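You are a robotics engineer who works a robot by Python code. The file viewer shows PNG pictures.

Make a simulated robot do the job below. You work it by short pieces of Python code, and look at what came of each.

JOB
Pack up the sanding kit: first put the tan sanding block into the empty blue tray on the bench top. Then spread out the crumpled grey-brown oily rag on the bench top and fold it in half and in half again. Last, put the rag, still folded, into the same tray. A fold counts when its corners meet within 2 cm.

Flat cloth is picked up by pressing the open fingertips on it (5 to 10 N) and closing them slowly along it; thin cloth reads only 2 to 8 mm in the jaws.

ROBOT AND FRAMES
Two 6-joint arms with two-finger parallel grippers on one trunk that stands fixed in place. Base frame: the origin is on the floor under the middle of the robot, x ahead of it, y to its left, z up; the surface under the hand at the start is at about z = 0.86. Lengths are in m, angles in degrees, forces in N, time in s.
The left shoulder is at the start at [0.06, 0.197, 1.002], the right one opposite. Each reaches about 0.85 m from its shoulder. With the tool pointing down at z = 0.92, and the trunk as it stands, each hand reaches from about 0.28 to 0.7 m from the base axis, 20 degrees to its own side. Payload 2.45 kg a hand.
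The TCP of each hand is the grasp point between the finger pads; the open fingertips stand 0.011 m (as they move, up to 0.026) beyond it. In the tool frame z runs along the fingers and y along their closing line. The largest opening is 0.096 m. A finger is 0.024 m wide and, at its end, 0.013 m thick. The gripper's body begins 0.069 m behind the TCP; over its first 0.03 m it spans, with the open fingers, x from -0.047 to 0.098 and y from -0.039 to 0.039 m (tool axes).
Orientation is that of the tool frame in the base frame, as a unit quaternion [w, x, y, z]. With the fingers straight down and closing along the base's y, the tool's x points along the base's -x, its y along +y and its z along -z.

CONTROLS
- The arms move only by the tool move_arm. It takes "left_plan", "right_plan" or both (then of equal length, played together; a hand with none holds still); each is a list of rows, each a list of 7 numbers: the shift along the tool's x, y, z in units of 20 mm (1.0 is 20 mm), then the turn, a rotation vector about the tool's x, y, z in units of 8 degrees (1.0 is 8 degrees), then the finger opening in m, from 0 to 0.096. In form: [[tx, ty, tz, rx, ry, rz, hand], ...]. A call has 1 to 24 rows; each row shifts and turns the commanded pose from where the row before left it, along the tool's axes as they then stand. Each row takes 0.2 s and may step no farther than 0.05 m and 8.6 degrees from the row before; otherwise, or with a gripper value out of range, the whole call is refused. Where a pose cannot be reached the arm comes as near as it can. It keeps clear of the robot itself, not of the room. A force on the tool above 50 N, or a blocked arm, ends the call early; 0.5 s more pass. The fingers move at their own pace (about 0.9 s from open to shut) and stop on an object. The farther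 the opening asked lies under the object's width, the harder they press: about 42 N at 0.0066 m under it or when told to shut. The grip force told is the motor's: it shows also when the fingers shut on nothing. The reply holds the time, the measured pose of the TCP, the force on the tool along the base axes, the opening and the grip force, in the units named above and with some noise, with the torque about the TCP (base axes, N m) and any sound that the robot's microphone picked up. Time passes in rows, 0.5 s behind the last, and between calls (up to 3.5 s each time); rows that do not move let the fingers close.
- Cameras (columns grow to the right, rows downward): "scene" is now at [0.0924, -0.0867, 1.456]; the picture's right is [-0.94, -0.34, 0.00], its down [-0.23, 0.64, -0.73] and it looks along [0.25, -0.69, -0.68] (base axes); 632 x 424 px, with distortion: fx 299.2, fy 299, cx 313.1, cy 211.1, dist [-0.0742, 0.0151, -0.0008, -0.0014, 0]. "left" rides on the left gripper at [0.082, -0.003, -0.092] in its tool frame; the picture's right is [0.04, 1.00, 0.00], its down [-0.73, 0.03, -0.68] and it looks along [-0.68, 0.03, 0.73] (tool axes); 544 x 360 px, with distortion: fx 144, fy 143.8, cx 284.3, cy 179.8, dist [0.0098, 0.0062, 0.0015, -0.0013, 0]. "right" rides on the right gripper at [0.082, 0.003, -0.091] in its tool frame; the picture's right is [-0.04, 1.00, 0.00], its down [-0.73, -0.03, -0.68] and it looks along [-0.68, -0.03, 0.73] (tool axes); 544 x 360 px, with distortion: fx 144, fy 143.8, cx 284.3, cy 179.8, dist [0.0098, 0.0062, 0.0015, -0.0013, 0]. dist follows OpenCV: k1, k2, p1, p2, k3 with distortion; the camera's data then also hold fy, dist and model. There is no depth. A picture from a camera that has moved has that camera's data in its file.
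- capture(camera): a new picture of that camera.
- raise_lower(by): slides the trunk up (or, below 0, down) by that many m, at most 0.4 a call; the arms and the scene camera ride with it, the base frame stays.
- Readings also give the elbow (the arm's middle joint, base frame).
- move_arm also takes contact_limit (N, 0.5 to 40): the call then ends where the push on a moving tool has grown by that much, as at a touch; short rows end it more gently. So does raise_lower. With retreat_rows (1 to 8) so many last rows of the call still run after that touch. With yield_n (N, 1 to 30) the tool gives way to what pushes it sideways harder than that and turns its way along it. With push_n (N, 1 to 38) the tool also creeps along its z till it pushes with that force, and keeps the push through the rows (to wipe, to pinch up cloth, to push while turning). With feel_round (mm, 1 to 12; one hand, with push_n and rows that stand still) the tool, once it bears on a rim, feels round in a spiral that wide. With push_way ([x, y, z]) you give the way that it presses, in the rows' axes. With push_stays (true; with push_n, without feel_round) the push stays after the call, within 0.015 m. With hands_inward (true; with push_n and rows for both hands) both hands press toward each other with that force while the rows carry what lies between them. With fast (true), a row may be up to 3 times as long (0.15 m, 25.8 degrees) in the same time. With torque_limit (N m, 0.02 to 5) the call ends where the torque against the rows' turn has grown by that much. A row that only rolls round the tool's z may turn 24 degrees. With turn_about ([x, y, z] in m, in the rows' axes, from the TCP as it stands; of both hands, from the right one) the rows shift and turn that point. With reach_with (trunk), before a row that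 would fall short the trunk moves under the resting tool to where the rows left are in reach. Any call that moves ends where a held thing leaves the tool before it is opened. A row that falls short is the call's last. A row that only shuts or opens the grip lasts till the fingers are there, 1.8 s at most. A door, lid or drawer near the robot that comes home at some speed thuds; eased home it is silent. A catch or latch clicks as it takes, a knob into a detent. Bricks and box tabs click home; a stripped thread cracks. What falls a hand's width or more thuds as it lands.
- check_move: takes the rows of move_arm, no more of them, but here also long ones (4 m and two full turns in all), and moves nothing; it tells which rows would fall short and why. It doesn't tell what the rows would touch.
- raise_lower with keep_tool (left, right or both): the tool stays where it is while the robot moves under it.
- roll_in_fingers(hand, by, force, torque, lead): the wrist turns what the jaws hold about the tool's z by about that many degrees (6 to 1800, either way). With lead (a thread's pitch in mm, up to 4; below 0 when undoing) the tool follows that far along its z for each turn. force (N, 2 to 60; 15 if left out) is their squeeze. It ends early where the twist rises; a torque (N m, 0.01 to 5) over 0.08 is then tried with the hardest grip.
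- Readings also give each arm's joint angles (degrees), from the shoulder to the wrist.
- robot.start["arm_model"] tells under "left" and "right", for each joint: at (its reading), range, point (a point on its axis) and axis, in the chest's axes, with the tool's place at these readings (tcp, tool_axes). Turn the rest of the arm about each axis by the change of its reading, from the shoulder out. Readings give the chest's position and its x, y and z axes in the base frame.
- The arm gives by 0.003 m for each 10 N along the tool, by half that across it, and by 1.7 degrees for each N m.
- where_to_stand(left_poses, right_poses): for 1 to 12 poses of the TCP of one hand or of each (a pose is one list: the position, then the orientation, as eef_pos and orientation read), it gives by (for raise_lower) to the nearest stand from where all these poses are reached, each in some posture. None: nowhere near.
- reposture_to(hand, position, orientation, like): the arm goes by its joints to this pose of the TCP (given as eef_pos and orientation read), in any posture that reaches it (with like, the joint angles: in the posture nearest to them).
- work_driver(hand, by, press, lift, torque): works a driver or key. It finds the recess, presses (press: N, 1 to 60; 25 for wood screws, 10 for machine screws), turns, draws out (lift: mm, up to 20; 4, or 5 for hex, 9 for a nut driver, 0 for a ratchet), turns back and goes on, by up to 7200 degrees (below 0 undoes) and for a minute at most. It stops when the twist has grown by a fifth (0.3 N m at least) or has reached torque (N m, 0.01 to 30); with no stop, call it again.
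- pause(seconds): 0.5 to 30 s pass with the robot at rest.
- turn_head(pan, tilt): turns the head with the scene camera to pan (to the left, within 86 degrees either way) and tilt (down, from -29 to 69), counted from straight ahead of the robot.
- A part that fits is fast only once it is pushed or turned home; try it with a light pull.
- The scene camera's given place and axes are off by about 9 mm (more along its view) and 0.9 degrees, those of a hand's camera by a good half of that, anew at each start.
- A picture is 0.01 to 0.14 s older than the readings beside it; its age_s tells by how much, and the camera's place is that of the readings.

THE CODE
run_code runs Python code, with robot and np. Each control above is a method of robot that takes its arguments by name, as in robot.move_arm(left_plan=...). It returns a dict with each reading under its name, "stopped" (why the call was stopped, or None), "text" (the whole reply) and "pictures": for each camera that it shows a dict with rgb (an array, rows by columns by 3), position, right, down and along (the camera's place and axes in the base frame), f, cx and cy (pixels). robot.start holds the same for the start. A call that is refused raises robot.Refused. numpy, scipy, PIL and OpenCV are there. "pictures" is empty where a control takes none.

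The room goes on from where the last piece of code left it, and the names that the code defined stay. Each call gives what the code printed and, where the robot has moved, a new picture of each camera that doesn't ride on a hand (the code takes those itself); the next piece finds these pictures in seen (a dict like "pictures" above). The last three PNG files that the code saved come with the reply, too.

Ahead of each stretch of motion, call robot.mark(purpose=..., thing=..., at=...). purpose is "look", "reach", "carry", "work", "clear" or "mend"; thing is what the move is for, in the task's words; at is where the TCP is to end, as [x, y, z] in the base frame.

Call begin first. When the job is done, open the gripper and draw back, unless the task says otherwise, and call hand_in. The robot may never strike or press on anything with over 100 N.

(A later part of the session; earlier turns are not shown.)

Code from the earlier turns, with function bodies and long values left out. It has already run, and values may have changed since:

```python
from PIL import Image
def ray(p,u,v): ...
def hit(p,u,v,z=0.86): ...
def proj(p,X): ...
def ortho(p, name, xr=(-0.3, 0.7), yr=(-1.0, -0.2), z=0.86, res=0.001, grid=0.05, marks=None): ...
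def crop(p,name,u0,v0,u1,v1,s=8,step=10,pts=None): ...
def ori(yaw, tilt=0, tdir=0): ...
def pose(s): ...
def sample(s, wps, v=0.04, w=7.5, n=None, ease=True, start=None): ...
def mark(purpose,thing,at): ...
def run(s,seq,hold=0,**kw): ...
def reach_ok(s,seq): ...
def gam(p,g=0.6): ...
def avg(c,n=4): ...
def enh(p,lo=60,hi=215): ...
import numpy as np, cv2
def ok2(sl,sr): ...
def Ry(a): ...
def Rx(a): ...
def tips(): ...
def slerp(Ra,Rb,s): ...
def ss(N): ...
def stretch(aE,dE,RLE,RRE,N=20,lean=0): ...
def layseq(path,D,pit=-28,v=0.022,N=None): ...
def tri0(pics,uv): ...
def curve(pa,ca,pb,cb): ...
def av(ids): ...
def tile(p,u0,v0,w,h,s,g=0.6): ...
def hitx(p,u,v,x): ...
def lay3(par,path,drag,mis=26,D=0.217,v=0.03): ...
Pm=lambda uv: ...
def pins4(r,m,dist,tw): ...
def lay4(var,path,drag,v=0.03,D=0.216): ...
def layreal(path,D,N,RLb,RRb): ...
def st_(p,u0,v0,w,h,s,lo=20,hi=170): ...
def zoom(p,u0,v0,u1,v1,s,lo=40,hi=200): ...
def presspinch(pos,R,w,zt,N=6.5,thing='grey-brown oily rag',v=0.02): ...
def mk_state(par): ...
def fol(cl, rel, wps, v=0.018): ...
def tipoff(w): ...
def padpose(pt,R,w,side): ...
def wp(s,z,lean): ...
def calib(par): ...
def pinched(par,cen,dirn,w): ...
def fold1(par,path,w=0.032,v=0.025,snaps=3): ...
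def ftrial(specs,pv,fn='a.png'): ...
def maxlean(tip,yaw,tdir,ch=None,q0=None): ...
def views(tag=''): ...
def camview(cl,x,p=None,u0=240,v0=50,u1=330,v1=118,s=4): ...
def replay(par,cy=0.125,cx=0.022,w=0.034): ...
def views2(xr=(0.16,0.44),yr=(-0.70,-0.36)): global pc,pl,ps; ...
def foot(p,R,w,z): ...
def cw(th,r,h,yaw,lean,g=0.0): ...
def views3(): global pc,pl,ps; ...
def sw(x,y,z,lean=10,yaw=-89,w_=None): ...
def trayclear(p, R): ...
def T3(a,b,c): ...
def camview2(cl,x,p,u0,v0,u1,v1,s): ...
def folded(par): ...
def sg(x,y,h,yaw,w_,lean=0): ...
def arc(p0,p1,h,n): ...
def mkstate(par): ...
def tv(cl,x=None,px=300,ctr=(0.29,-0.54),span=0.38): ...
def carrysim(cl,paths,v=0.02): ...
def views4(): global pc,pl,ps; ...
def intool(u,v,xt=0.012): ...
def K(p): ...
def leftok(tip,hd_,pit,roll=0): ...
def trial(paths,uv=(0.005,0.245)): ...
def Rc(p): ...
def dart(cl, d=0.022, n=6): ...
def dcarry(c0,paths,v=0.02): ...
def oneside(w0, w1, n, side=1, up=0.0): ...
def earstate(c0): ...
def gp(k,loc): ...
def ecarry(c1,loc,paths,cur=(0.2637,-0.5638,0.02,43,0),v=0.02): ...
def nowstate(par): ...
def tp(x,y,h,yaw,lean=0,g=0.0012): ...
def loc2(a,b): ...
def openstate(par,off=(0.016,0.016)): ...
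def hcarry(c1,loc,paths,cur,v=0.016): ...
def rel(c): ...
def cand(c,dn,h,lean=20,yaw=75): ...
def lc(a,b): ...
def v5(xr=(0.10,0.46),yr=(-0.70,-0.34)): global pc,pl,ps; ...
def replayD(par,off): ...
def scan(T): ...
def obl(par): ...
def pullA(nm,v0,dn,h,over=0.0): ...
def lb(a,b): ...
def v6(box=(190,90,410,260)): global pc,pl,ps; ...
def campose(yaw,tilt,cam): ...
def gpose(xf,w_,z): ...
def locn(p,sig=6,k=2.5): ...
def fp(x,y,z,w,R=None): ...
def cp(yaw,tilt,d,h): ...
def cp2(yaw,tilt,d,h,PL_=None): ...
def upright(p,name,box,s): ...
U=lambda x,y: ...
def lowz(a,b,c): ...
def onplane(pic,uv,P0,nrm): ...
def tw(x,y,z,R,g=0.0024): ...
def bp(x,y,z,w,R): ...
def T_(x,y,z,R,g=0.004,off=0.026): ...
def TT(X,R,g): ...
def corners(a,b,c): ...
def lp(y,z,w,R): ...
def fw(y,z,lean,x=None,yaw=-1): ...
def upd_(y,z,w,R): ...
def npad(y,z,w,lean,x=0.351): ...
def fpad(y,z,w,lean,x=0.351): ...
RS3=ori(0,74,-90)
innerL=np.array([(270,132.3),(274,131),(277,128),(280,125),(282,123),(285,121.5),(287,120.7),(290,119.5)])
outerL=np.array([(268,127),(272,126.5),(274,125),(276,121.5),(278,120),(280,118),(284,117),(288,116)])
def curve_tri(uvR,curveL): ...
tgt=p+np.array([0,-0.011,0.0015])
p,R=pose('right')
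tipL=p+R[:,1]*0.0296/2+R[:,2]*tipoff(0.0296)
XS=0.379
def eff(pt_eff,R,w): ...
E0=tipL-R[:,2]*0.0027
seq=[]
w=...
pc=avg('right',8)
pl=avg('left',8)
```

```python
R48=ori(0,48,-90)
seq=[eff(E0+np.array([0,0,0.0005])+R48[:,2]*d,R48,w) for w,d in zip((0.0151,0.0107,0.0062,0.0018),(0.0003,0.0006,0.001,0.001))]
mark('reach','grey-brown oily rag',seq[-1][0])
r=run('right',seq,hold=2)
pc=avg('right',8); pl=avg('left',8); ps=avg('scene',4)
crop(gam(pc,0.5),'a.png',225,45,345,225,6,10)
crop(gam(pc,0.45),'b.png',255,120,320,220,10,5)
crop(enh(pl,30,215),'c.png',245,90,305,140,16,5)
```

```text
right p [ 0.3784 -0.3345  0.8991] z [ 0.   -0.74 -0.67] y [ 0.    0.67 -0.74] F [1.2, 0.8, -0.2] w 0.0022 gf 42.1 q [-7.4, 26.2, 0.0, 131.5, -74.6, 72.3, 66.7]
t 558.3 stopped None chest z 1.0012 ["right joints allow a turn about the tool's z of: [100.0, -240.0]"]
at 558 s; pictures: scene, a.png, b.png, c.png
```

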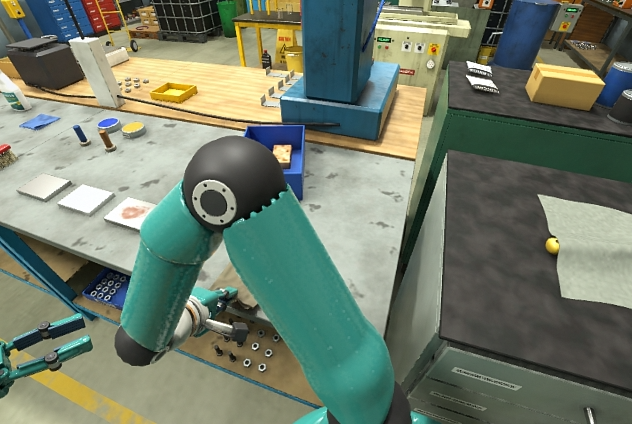

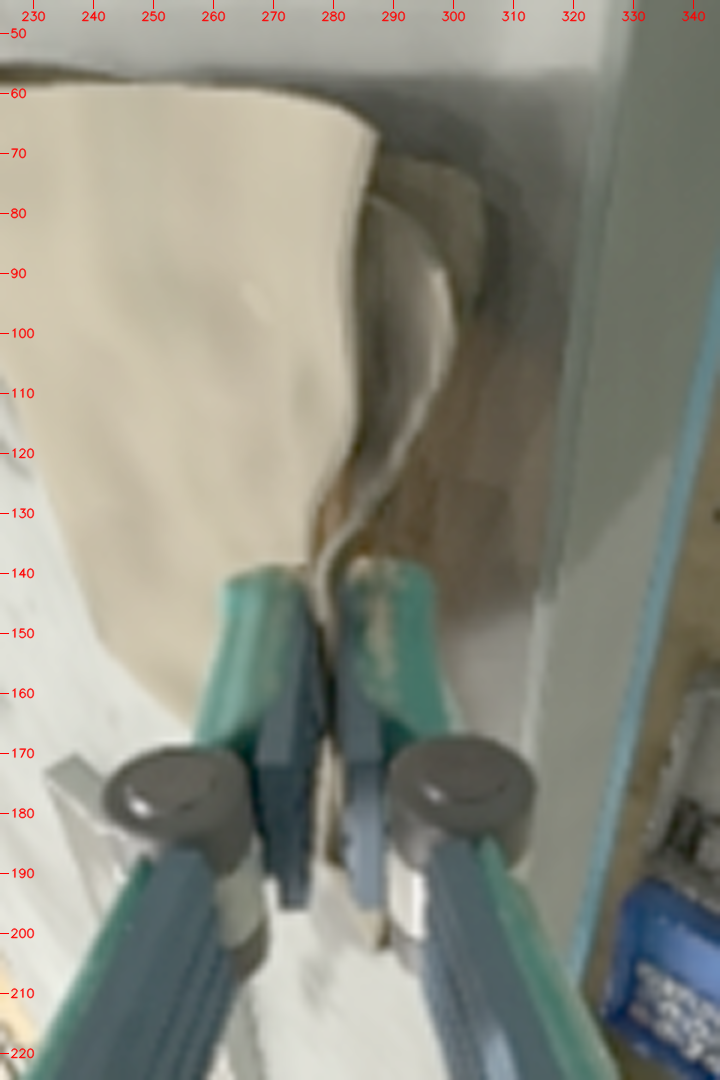

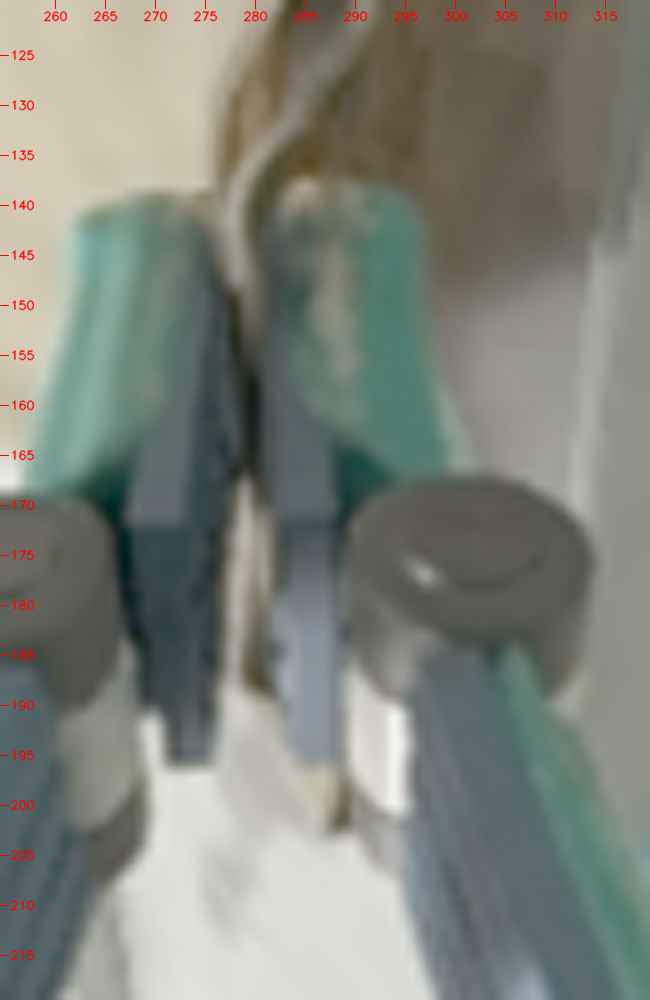

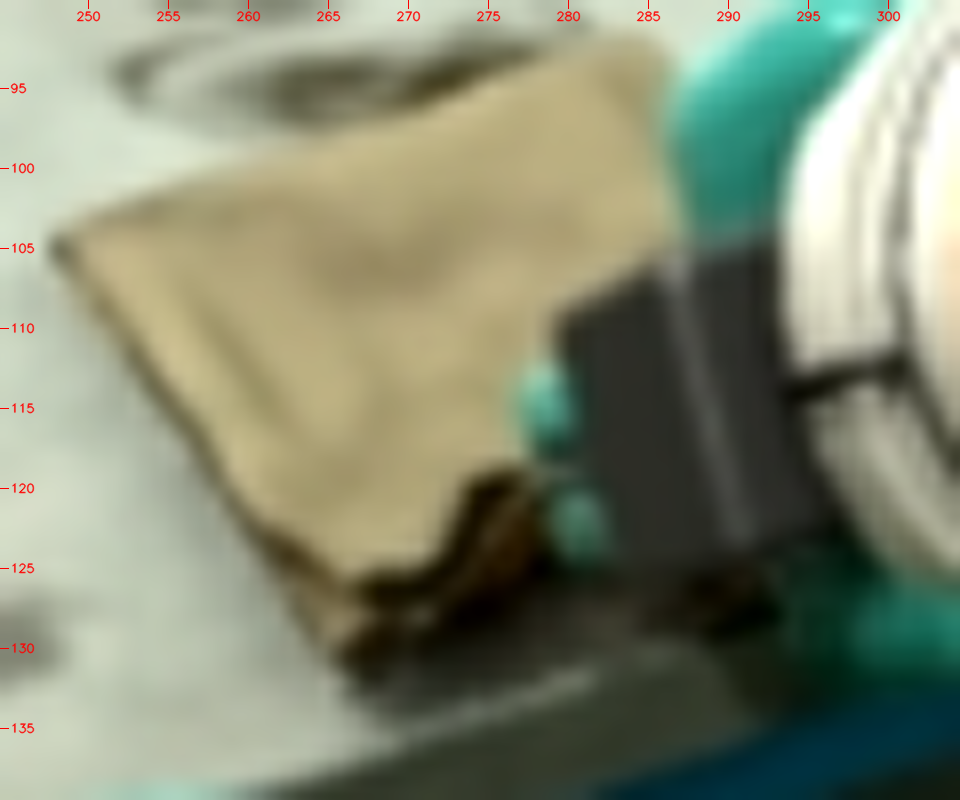

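```python
crop(gam(pc,0.6),'a.png',185,40,325,170,7,10)
crop(enh(gam(pc,0.5),70,170),'b.png',275,55,325,150,10,5)
for uv in [(303,75),(305,85),(303,95),(299,110),(297,125),(290,71),(315,140),(322,80)]:
    print(uv,hit(pc,*uv,0.862).round(4))
for uv in [(248,104.5),(256,101),(270,97),(285,92),(266,131)]:
    print('L',uv,hit(pl,*uv,0.866).round(4), hit(pl,uv[0]+1,uv[1]-2,0.866).round(4))
ortho(pc,'c.png',(0.29,0.47),(-0.49,-0.31),0.864,0.00025,0.02)
```

```text
(303, 75) [ 0.3262 -0.3465  0.862 ]
(305, 85) [ 0.3315 -0.3444  0.862 ]
(303, 95) [ 0.3377 -0.3457  0.862 ]
(299, 110) [ 0.3484 -0.3492  0.862 ]
(297, 125) [ 0.3606 -0.3509  0.862 ]
(290, 71) [ 0.3247 -0.3588  0.862 ]
(315, 140) [ 0.3673 -0.331   0.862 ]
(322, 80) [ 0.3277 -0.331   0.862 ]
L (248, 104.5) [ 0.4348 -0.4651  0.866 ] [ 0.4288 -0.4727  0.866 ]
L (256, 101) [ 0.4076 -0.4713  0.866 ] [ 0.4011 -0.4792  0.866 ]
L (270, 97) [ 0.3614 -0.4729  0.866 ] [ 0.3542 -0.481   0.866 ]
L (285, 92) [ 0.3069 -0.478   0.866 ] [ 0.2988 -0.4865  0.866 ]
L (266, 131) [ 0.4326 -0.345   0.866 ] [ 0.4272 -0.3505  0.866 ]
at 558 s; pictures: a.png, b.png, c.png
```

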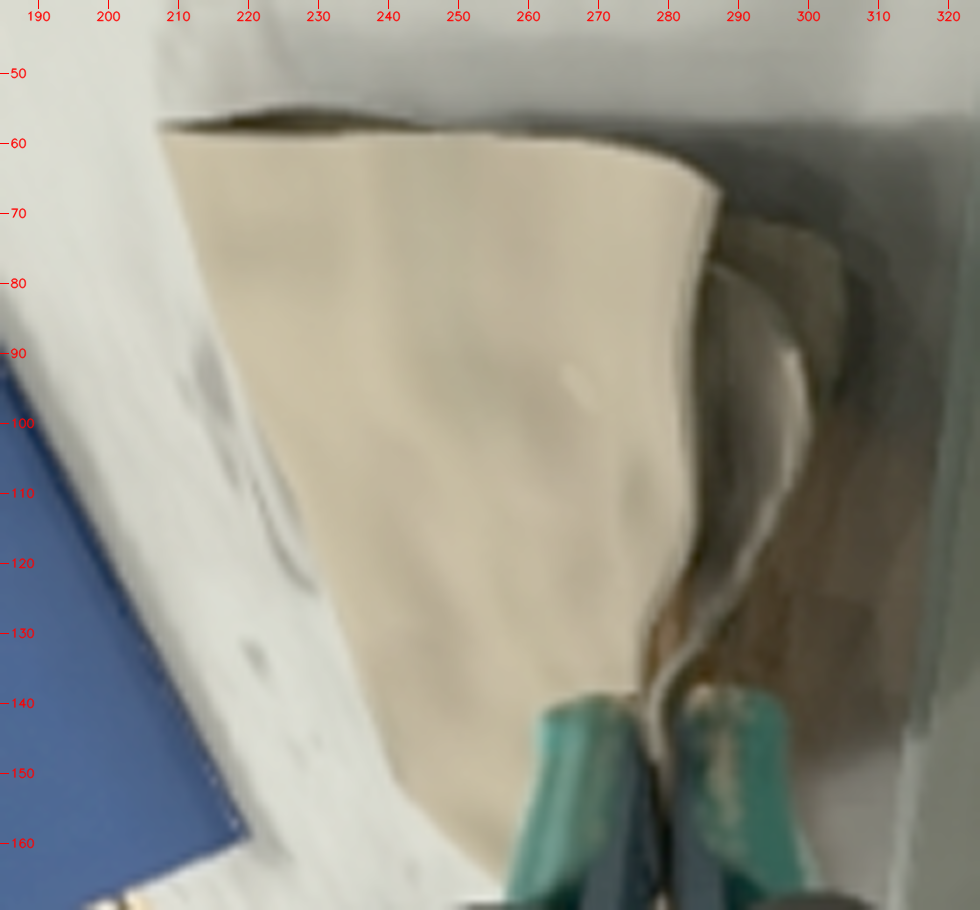

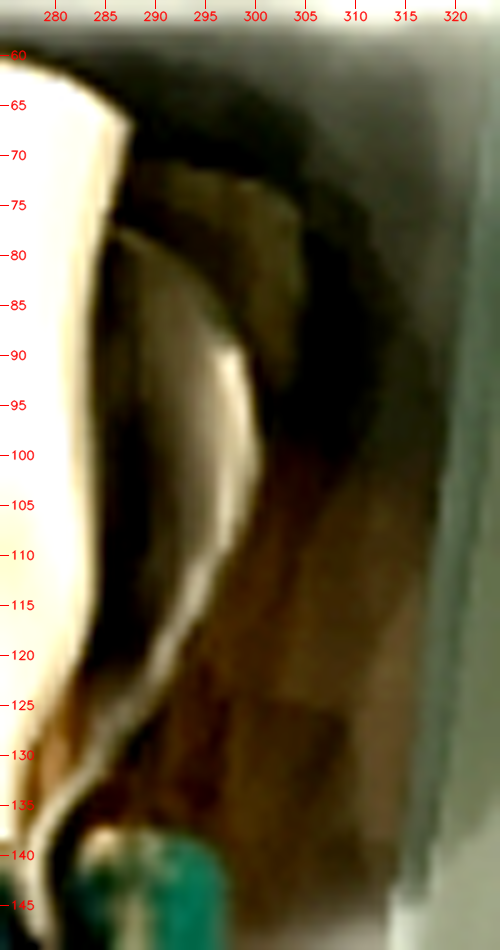

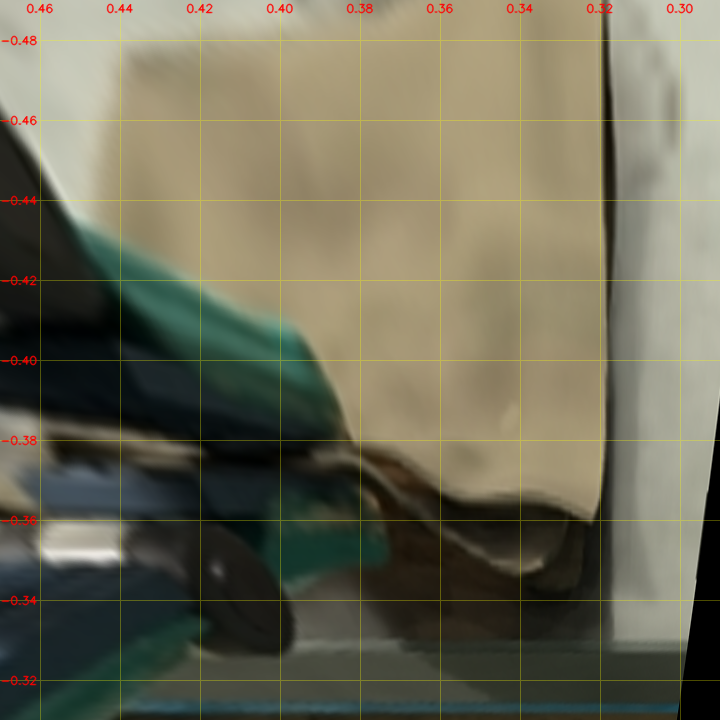

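```python
from scipy.optimize import minimize
def solve(S,c,yt,h,ang,th0=None,N=64,t=0.005):
    # y measured from base edge (0) toward far (negative); chain starts heading -y (theta=pi); end tangent elevation ang (deg), heading +y
    ds=S/N
    def xy(th): return np.cumsum(np.cos(th))*ds,np.cumsum(np.sin(th))*ds
    if th0 is None:
        s=(np.arange(N)+.5)*ds; e=np.arctan2(h,yt+S/2); th0=np.pi-(np.pi-e)*np.clip((s-S/2+0.01)/0.02,0,1)
    idx=np.arange(N); zmin=np.where(idx>N*0.56,t,0.0)
    def E(th):
        y,z=xy(th); full=np.r_[np.pi,th]; d=np.diff(full)
        e=0.5*c**3*np.sum(d*d)/ds+np.sum(z)*ds
        g=np.zeros(N); g+=c**3*d/ds; g[:-1]-=c**3*d[1:]/ds
        gz=np.full(N,ds); gy=np.zeros(N)
        if ang is not None:
            de=th[-1]-np.radians(ang); e+=c**3*de*de/ds; g[-1]+=2*c**3*de/ds
        pen=np.minimum(z-zmin,0); k=60.; e+=0.5*k*np.sum(pen**2); gz+=k*pen
        kk=300.; e+=0.5*kk*((y[-1]-yt)**2+(z[-1]-h)**2); gy[-1]+=kk*(y[-1]-yt); gz[-1]+=kk*(z[-1]-h)
        Gy=np.cumsum(gy[::-1])[::-1]; Gz=np.cumsum(gz[::-1])[::-1]
        g+=(-np.sin(th)*Gy+np.cos(th)*Gz)*ds
        return e*1e4,g*1e4
    r=minimize(E,th0,jac=True,method='BFGS',options=dict(maxiter=3000,gtol=1e-6)); y,z=xy(r.x)
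    return r.x,y,z,-300*(y[-1]-yt)
for c in (0.010,0.014):
  for S in (0.235,0.245,0.255):
    th,y,z,H=solve(S,c,-0.006,0.0215,42); print(c,S,'crease',round(y.min()-0.346,4),'loop h',round(z[(y<y.min()+0.03)].max(),4),'H',round(H,4))
```

```text
0.01 0.235 crease -0.4604 loop h 0.0094 H 0.0023
0.01 0.245 crease -0.4654 loop h 0.0095 H 0.0021
0.01 0.255 crease -0.4704 loop h 0.0095 H 0.0021
0.014 0.235 crease -0.4596 loop h 0.013 H 0.0023
0.014 0.245 crease -0.4647 loop h 0.013 H 0.0023
0.014 0.255 crease -0.4697 loop h 0.0129 H 0.0026
at 558 s; pictures: none, as the robot has not moved
```

```python
S_=0.24
def draw(shapes,name):
    im=np.full((620,900,3),255,np.uint8)
    for k,(y,z) in enumerate(shapes):
        pts=np.stack([800+np.r_[0,y]*4000,590-np.r_[0,z]*4000],1).astype(np.int32)
        cv2.polylines(im,[pts],False,[(255,0,0),(0,140,0),(0,0,255),(200,120,0),(150,0,150)][k%5],1,cv2.LINE_AA)
    Image.fromarray(im).save(name)
for c,name in ((0.010,'a.png'),(0.016,'b.png')):
    th,y,z,H=solve(S_,c,-0.007,0.006,10); print('final',c,round(y.min(),4))
    sh=[(y,z)]; th=None
    for yt,h,ang in [(-0.150,0.095,115),(-0.125,0.116,95),(-0.10,0.112,80),(-0.075,0.097,70),(-0.055,0.078,62),(-0.038,0.058,55),(-0.025,0.040,48),(-0.016,0.026,40),(-0.010,0.015,30),(-0.007,0.007,20)]:
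        th,y,z,H=solve(S_,c,yt,h,ang,th); sh.append((y,z))
        fl=np.arange(64)>36
        print(yt,h,ang,'crease',round(y.min(),4),'H',round(H,4),'belly',round(z[fl].min(),4),'s of turn',round((np.argmin(abs(th-np.radians(100)))+.5)*S_/64,3))
    draw(sh,name)
```

```text
final 0.01 -0.1207
-0.15 0.095 115 crease -0.1554 H 0.0042 belly 0.0051 s of turn 0.238
-0.125 0.116 95 crease -0.1302 H 0.0032 belly 0.0183 s of turn 0.137
-0.1 0.112 80 crease -0.127 H 0.0092 belly 0.018 s of turn 0.129
-0.075 0.097 70 crease -0.1192 H 0.005 belly 0.0095 s of turn 0.122
-0.055 0.078 62 crease -0.1153 H 0.0032 belly 0.0048 s of turn 0.118
-0.038 0.058 55 crease -0.1163 H 0.0024 belly 0.0049 s of turn 0.118
-0.025 0.04 48 crease -0.1187 H 0.0028 belly 0.0049 s of turn 0.122
-0.016 0.026 40 crease -0.1204 H 0.0023 belly 0.0049 s of turn 0.122
-0.01 0.015 30 crease -0.1209 H 0.0022 belly 0.0049 s of turn 0.122
-0.007 0.007 20 crease -0.1206 H 0.0022 belly 0.0049 s of turn 0.122
final 0.016 -0.1187
-0.15 0.095 115 crease -0.1575 H 0.0085 belly 0.0055 s of turn 0.167
-0.125 0.116 95 crease -0.133 H 0.0066 belly 0.0186 s of turn 0.141
-0.1 0.112 80 crease -0.1293 H 0.0138 belly 0.0191 s of turn 0.133
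-0.075 0.097 70 crease -0.1284 H 0.0151 belly 0.0176 s of turn 0.133
-0.055 0.078 62 crease -0.121 H 0.0055 belly 0.0134 s of turn 0.126
-0.038 0.058 55 crease -0.117 H 0.0017 belly 0.0048 s of turn 0.118
-0.025 0.04 48 crease -0.1191 H 0.0026 belly 0.0048 s of turn 0.122
-0.016 0.026 40 crease -0.1196 H 0.0024 belly 0.0049 s of turn 0.122
-0.01 0.015 30 crease -0.1192 H 0.0026 belly 0.0049 s of turn 0.122
-0.007 0.007 20 crease -0.1186 H 0.003 belly 0.0049 s of turn 0.122
at 558 s; pictures: a.png, b.png
```

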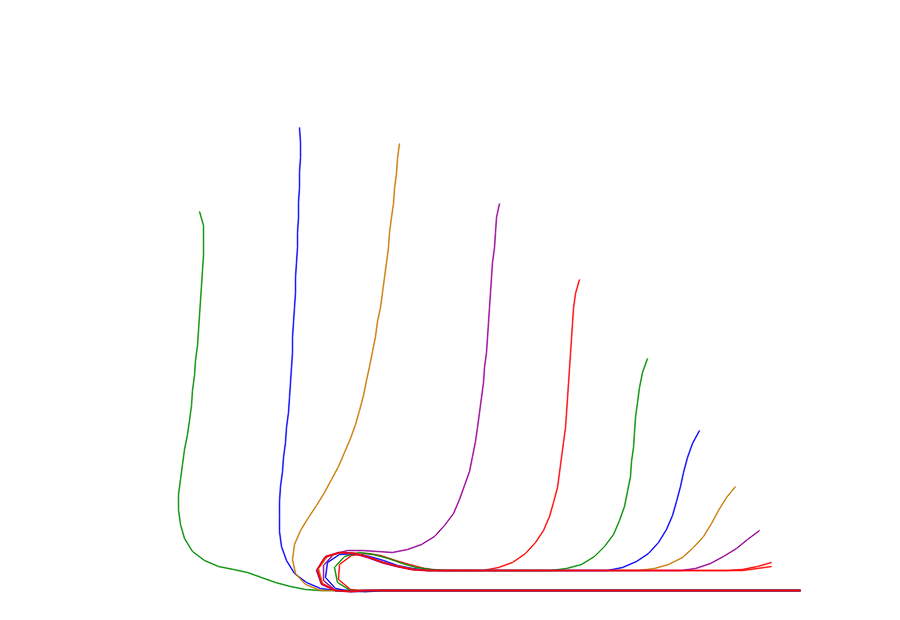

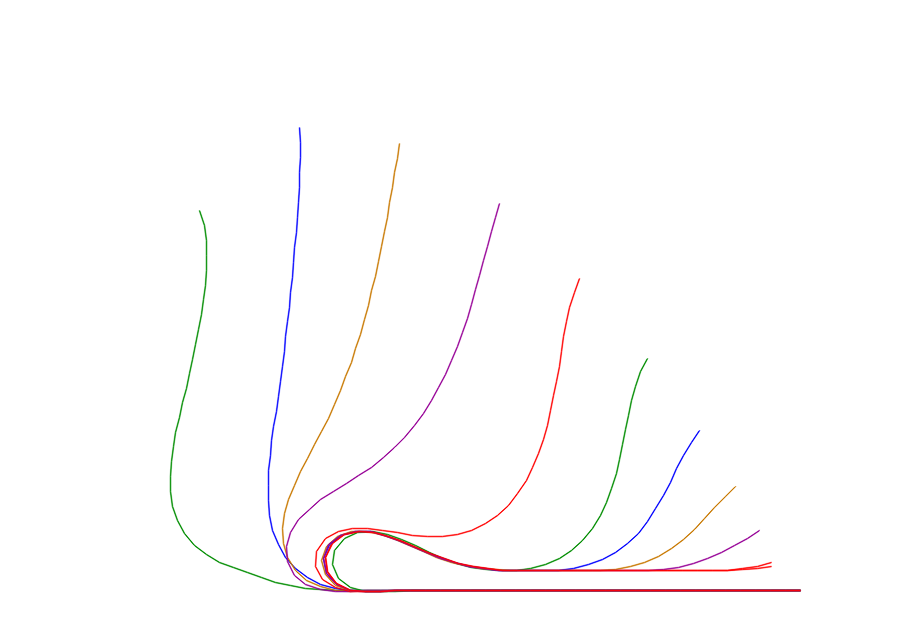

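```python
for c in (0.010,0.014,0.02):
    th,y,z,H=solve(S_,c,-0.007,0.006,10); yc=y.min(); print('c',c,'final',round(yc,4))
    th=None; yt=-0.085
    for h,ang in [(0.097,75),(0.085,70),(0.07,65),(0.055,58),(0.04,50),(0.026,42),(0.015,30)]:
        for it in range(5):
            th,y,z,H=solve(S_,c,yt,h,ang,th); e=yc-y.min()
            if abs(e)<0.0004: break
            yt+=np.clip(e*1.2,-0.01,0.01)
        print('  h',h,'y',round(yt,4),'crease',round(y.min(),4),'H',round(H,4),'belly',round(z[np.arange(64)>38].min(),4)); yt+=0.01
```

```text
c 0.01 final -0.1207
  h 0.097 y -0.0775 crease -0.1205 H 0.0045 belly 0.0115
  h 0.085 y -0.0744 crease -0.1203 H 0.0017 belly 0.0049
  h 0.07 y -0.0597 crease -0.1211 H 0.0022 belly 0.0049
  h 0.055 y -0.0444 crease -0.1209 H 0.0022 belly 0.0049
  h 0.04 y -0.0295 crease -0.1209 H 0.0022 belly 0.0049
  h 0.026 y -0.0171 crease -0.1209 H 0.0021 belly 0.0049
  h 0.015 y -0.0095 crease -0.1206 H 0.0022 belly 0.0049
c 0.014 final -0.1193
  h 0.097 y -0.0626 crease -0.1195 H 0.01 belly 0.0194
  h 0.085 y -0.0618 crease -0.1193 H 0.0044 belly 0.0113
  h 0.07 y -0.0565 crease -0.1191 H 0.0013 belly 0.0049
  h 0.055 y -0.0404 crease -0.1195 H 0.0022 belly 0.0048
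  h 0.04 y -0.0263 crease -0.1197 H 0.0022 belly 0.0049
  h 0.026 y -0.0154 crease -0.1196 H 0.0022 belly 0.0049
  h 0.015 y -0.0088 crease -0.1191 H 0.0022 belly 0.0049
c 0.02 final -0.1173
  h 0.097 y -0.0494 crease -0.1186 H 0.0173 belly 0.0283
  h 0.085 y -0.0409 crease -0.1171 H 0.013 belly 0.0238
  h 0.07 y -0.0373 crease -0.1174 H 0.0068 belly 0.0161
  h 0.055 y -0.0368 crease -0.117 H -0.0007 belly 0.005
  h 0.04 y -0.0236 crease -0.1176 H 0.0015 belly 0.0048
  h 0.026 y -0.0136 crease -0.1172 H 0.0026 belly 0.0048
  h 0.015 y -0.0086 crease -0.1171 H 0.0028 belly 0.0048
at 558 s; pictures: none, as the robot has not moved
```

```python
YB=-0.346; ZB=0.862
def fp(yr,h,ang,x=None,g=0.0018,yaw=0):
    lean=90-ang; R=ori(yaw,abs(lean),yaw-90 if lean>=0 else yaw+90)
    return (np.array([XS if x is None else x,YB+yr,ZB+h])-R[:,2]*0.0233,R,g)
up=[(-0.019,0.040,52),(-0.042,0.066,63),(-0.070,0.091,73),(-0.101,0.107,82),(-0.132,0.110,90)]
for S,c in ((0.23,0.012),(0.24,0.012),(0.25,0.012)):
    th=None; o=[]
    for yt,h,ang in up:
        th,y,z,H=solve(S,c,yt,h,ang,th); o.append((round(y.min(),3),round(H,3)))
    print(S,o)
seq=sample('right',[fp(*a) for a in up],v=0.016,w=6)
print(len(seq))
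if reach_ok('right',seq):
    mark('work','grey-brown oily rag',seq[-1][0])
    r=run('right',seq)
pc=avg('right',8); pl=avg('left',8); ps=avg('scene',4)
crop(gam(pc,0.6),'a.png',215,60,415,240,5,10)
u=proj(ps,[0.378,-0.41,0.9])[0]; crop(ps,'b.png',int(u[0]-60),int(u[1]-60),int(u[0]+60),int(u[1]+50),8,10)
crop(enh(pl,30,215),'c.png',225,40,325,145,9,10)
```

```text
0.23 [(np.float64(-0.111), np.float64(0.002)), (np.float64(-0.109), np.float64(0.002)), (np.float64(-0.12), np.float64(0.009)), (np.float64(-0.124), np.float64(0.01)), (np.float64(-0.132), np.float64(-0.001))]
0.24 [(np.float64(-0.116), np.float64(0.003)), (np.float64(-0.114), np.float64(0.002)), (np.float64(-0.121), np.float64(0.005)), (np.float64(-0.131), np.float64(0.011)), (np.float64(-0.137), np.float64(0.004))]
0.25 [(np.float64(-0.121), np.float64(0.003)), (np.float64(-0.119), np.float64(0.002)), (np.float64(-0.12), np.float64(0.001)), (np.float64(-0.138), np.float64(0.011)), (np.float64(-0.145), np.float64(0.007))]
13
right p [ 0.3798 -0.4776  0.9939] z [ 0.  0. -1.] y [-0.  1. -0.] F [-0.4, -0.5, 0.3] w 0.0022 gf 41.6 q [30.7, 8.4, 0.0, 94.1, -18.5, 67.8, -25.3]
t 561.3 stopped None chest z 1.0012 ["right joints allow a turn about the tool's z of: [190.0, -140.0]"]
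at 562 s; pictures: scene, a.png, b.png, c.png
```

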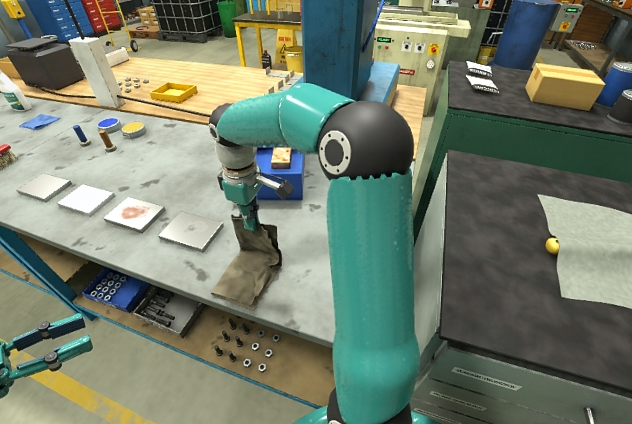

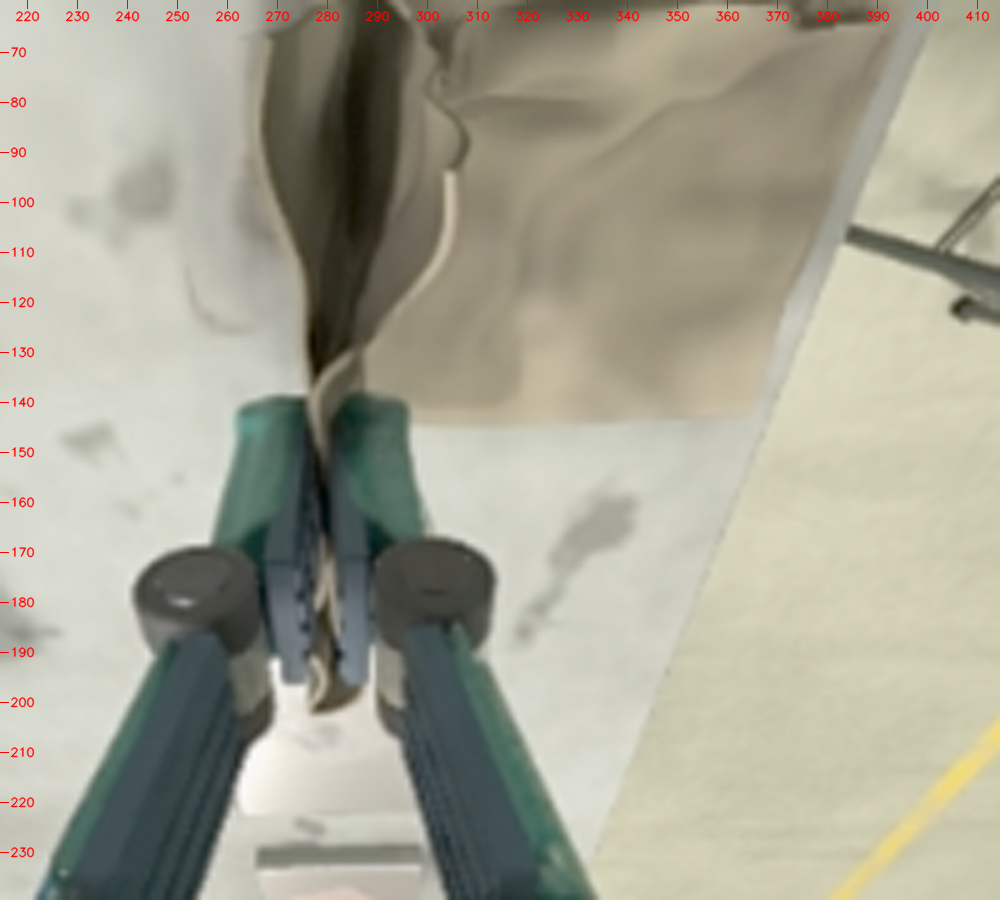

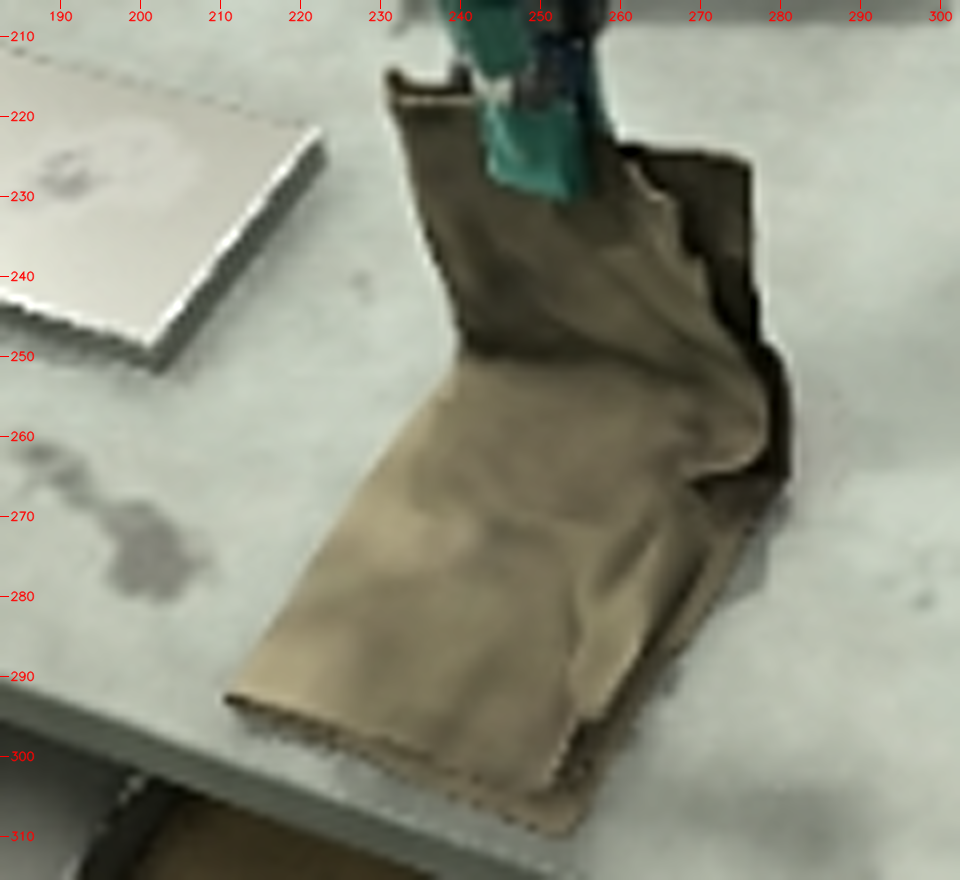

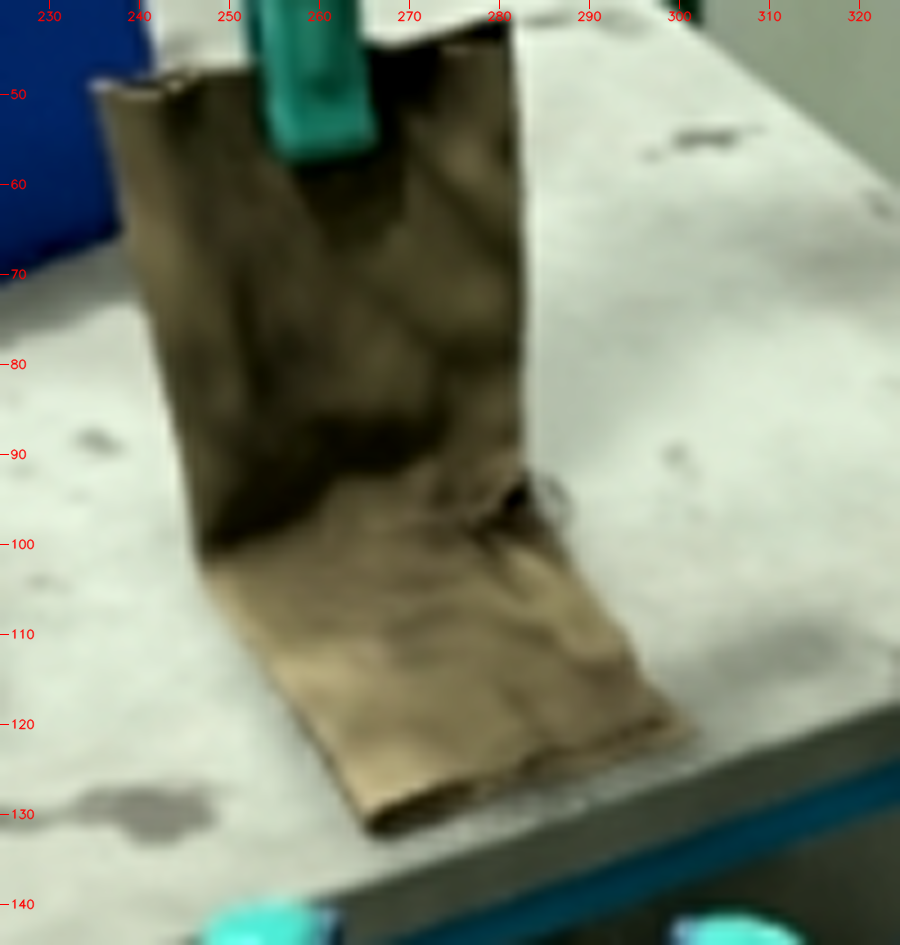

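```python
crop(gam(pc,0.7),'a.png',240,10,410,160,6,10)
crop(gam(ps,0.6),'b.png',225,205,290,275,14,5)
ortho(pc,'c.png',(0.29,0.47),(-0.50,-0.32),0.863,0.00025,0.02)
```

```text
at 562 s; pictures: a.png, b.png, c.png
```

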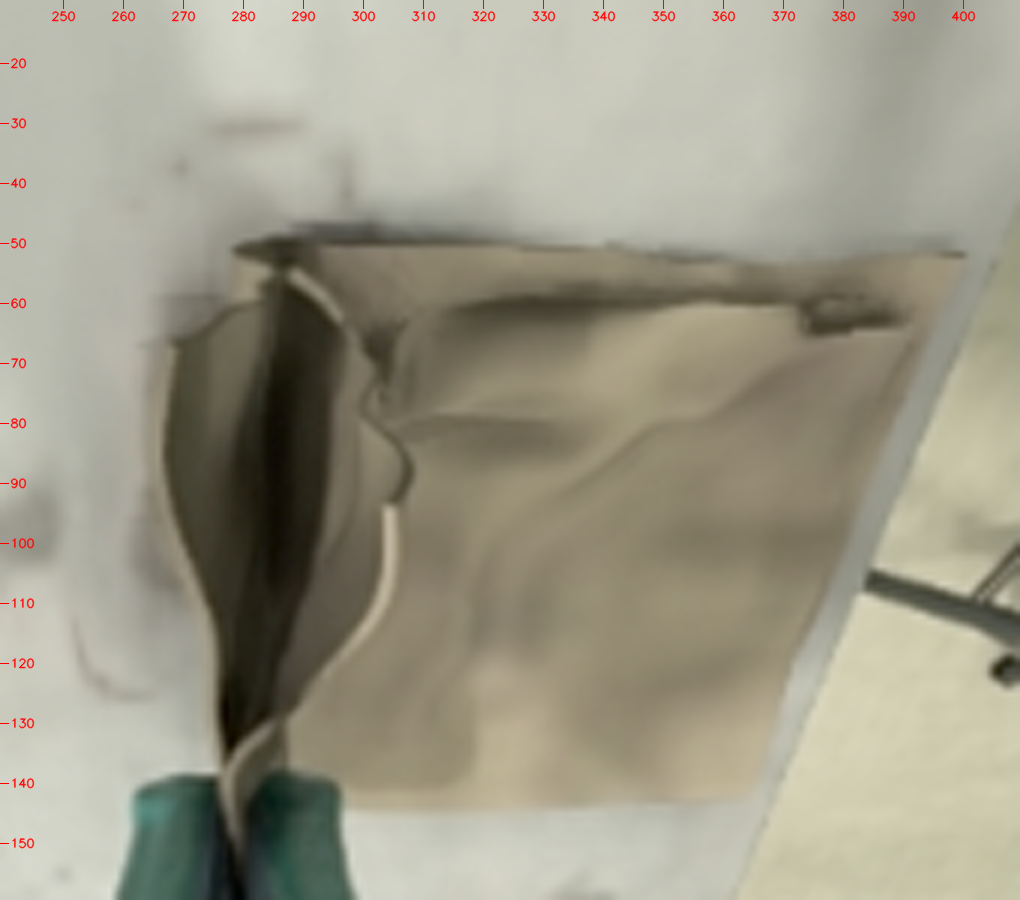

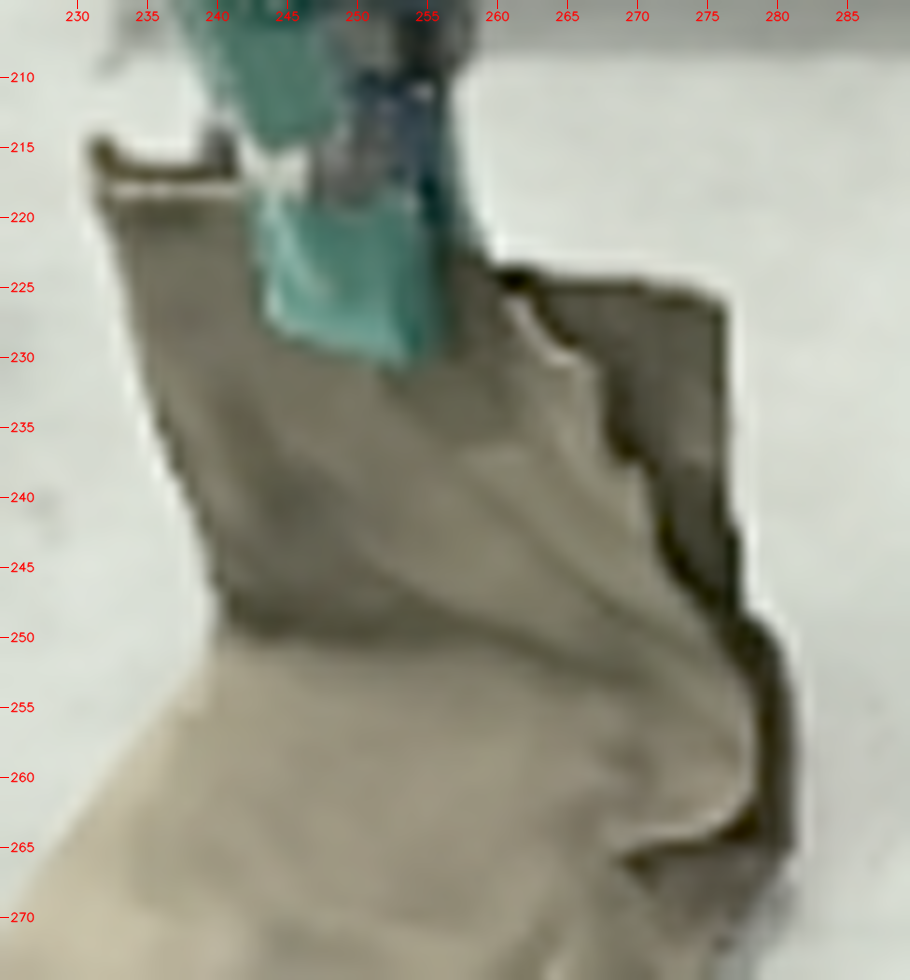

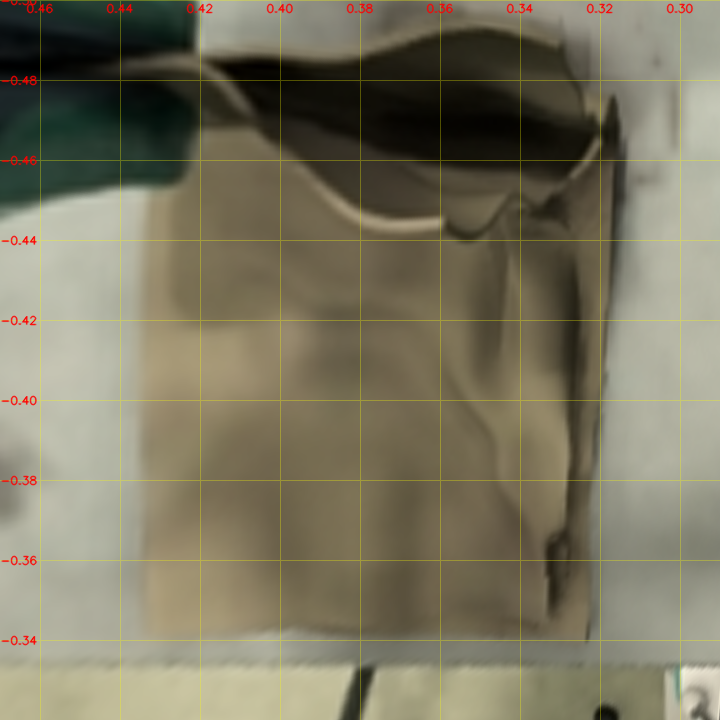

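```python
pts={'B':((400,52),(254,309.5),(302,121.5)),'A':((392,65),(250,304),(297,119)),'K1':((365,143),(211,293),(265.5,131.5)),
'C':((268,66),(276.3,226),(281,42.5)),'D':((304,93),(266.5,230.5),None),'K2':((285,201),(231.5,216),(235,49)),'H':(None,(240.5,249.5),(247,101.5))}
for k,v in pts.items(): print(k,T3(*v))
print('R only',[ (k,hit(pc,*pts[k][0],0.863).round(4)) for k in ('B','A','K1')])
print('S only',[ (k,hit(ps,*pts[k][1],0.863).round(4)) for k in ('B','A','K1','H')])
print('L only',[ (k,hit(pl,*pts[k][2],0.863).round(4)) for k in ('B','A','K1','H')])
p,R=pose('right'); tipc=p+R[:,2]*0.026
for nm,P_ in (('s',ps),('l',pl)):
    print(nm,proj(P_,[tipc+np.array([sx*0.011,0.014,0]) for sx in (-1,1)]).round(1))
P0=np.array([0,-0.4776,0]); n=np.array([0,1.,0])
print('C',onplane(pc,(268,66),P0-0.008*n,n).round(4),onplane(ps,(276.3,226),P0-0.008*n,n).round(4),onplane(pl,(281,42.5),P0-0.008*n,n).round(4))
print('K2',onplane(ps,(231.5,216),P0,n).round(4),onplane(pl,(235,49),P0,n).round(4))
```

```text
B ([0.324, -0.341, 0.861], np.float64(0.002))
A ([0.335, -0.348, 0.868], np.float64(0.0032))
K1 ([0.432, -0.343, 0.866], np.float64(0.0026))
C ([0.321, -0.48, 0.983], np.float64(0.0017))
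D ([0.333, -0.46, 0.985], np.float64(0.0006))
K2 ([0.433, -0.476, 0.983], np.float64(0.0049))
H ([0.431, -0.478, 0.864], np.float64(0.0028))
R only [('B', array([ 0.3233, -0.3403,  0.863 ])), ('A', array([ 0.3341, -0.3436,  0.863 ])), ('K1', array([ 0.4348, -0.3395,  0.863 ]))]
S only [('B', array([ 0.3219, -0.3404,  0.863 ])), ('A', array([ 0.336 , -0.3491,  0.863 ])), ('K1', array([ 0.4309, -0.3436,  0.863 ])), ('H', array([ 0.4294, -0.4758,  0.863 ]))]
L only [('B', array([ 0.327 , -0.3401,  0.863 ])), ('A', array([ 0.3344, -0.3548,  0.863 ])), ('K1', array([ 0.4333, -0.347 ,  0.863 ])), ('H', array([ 0.4312, -0.4841,  0.863 ]))]
s [[253.7 230.5]
 [244.8 228.1]]
l [[266.8  57.1]
 [258.1  58.7]]
C [ 0.3259 -0.4856  0.9063] [ 0.3239 -0.4856  0.9758] [ 0.3198 -0.4856  0.9819]
K2 [ 0.4301 -0.4776  0.9796] [ 0.4366 -0.4776  0.9859]
at 562 s; pictures: none, as the robot has not moved
```

```python
XS=0.381
def fa(y,h,ang,x=None,g=0.0018,yaw=0): return fp(y-YB,h,ang,x,g,yaw)
seq=sample('right',[fa(-0.462,0.1135,86),fa(-0.440,0.109,79),fa(-0.416,0.096,70)],v=0.012,w=5)
print(len(seq))
if reach_ok('right',seq):
    mark('work','grey-brown oily rag',seq[-1][0])
    r=run('right',seq)
def look3(vs=(-0.41,0.9)):
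    global pc,pl,ps
    pc=avg('right',8); pl=avg('left',8); ps=avg('scene',4)
    crop(gam(pc,0.6),'a.png',200,20,400,210,5,10)
    u=proj(ps,[0.378,vs[0],vs[1]])[0]; crop(gam(ps,0.7),'b.png',int(u[0]-55),int(u[1]-55),int(u[0]+55),int(u[1]+45),9,10)
    crop(enh(pl,20,215),'c.png',225,50,320,145,10,10)
look3()
```

```text
8
right p [ 0.3817 -0.4078  0.9799] z [-0.   -0.34 -0.94] y [ 0.01  0.94 -0.34] F [-0.3, -0.3, -0.6] w 0.0022 gf 41.5 q [11.0, 4.3, 0.0, 114.9, -46.1, 61.3, 12.6]
t 563.6 stopped None chest z 1.0012 ["right joints allow a turn about the tool's z of: [160.0, -180.0]"]
at 564 s; pictures: scene, a.png, b.png, c.png
```

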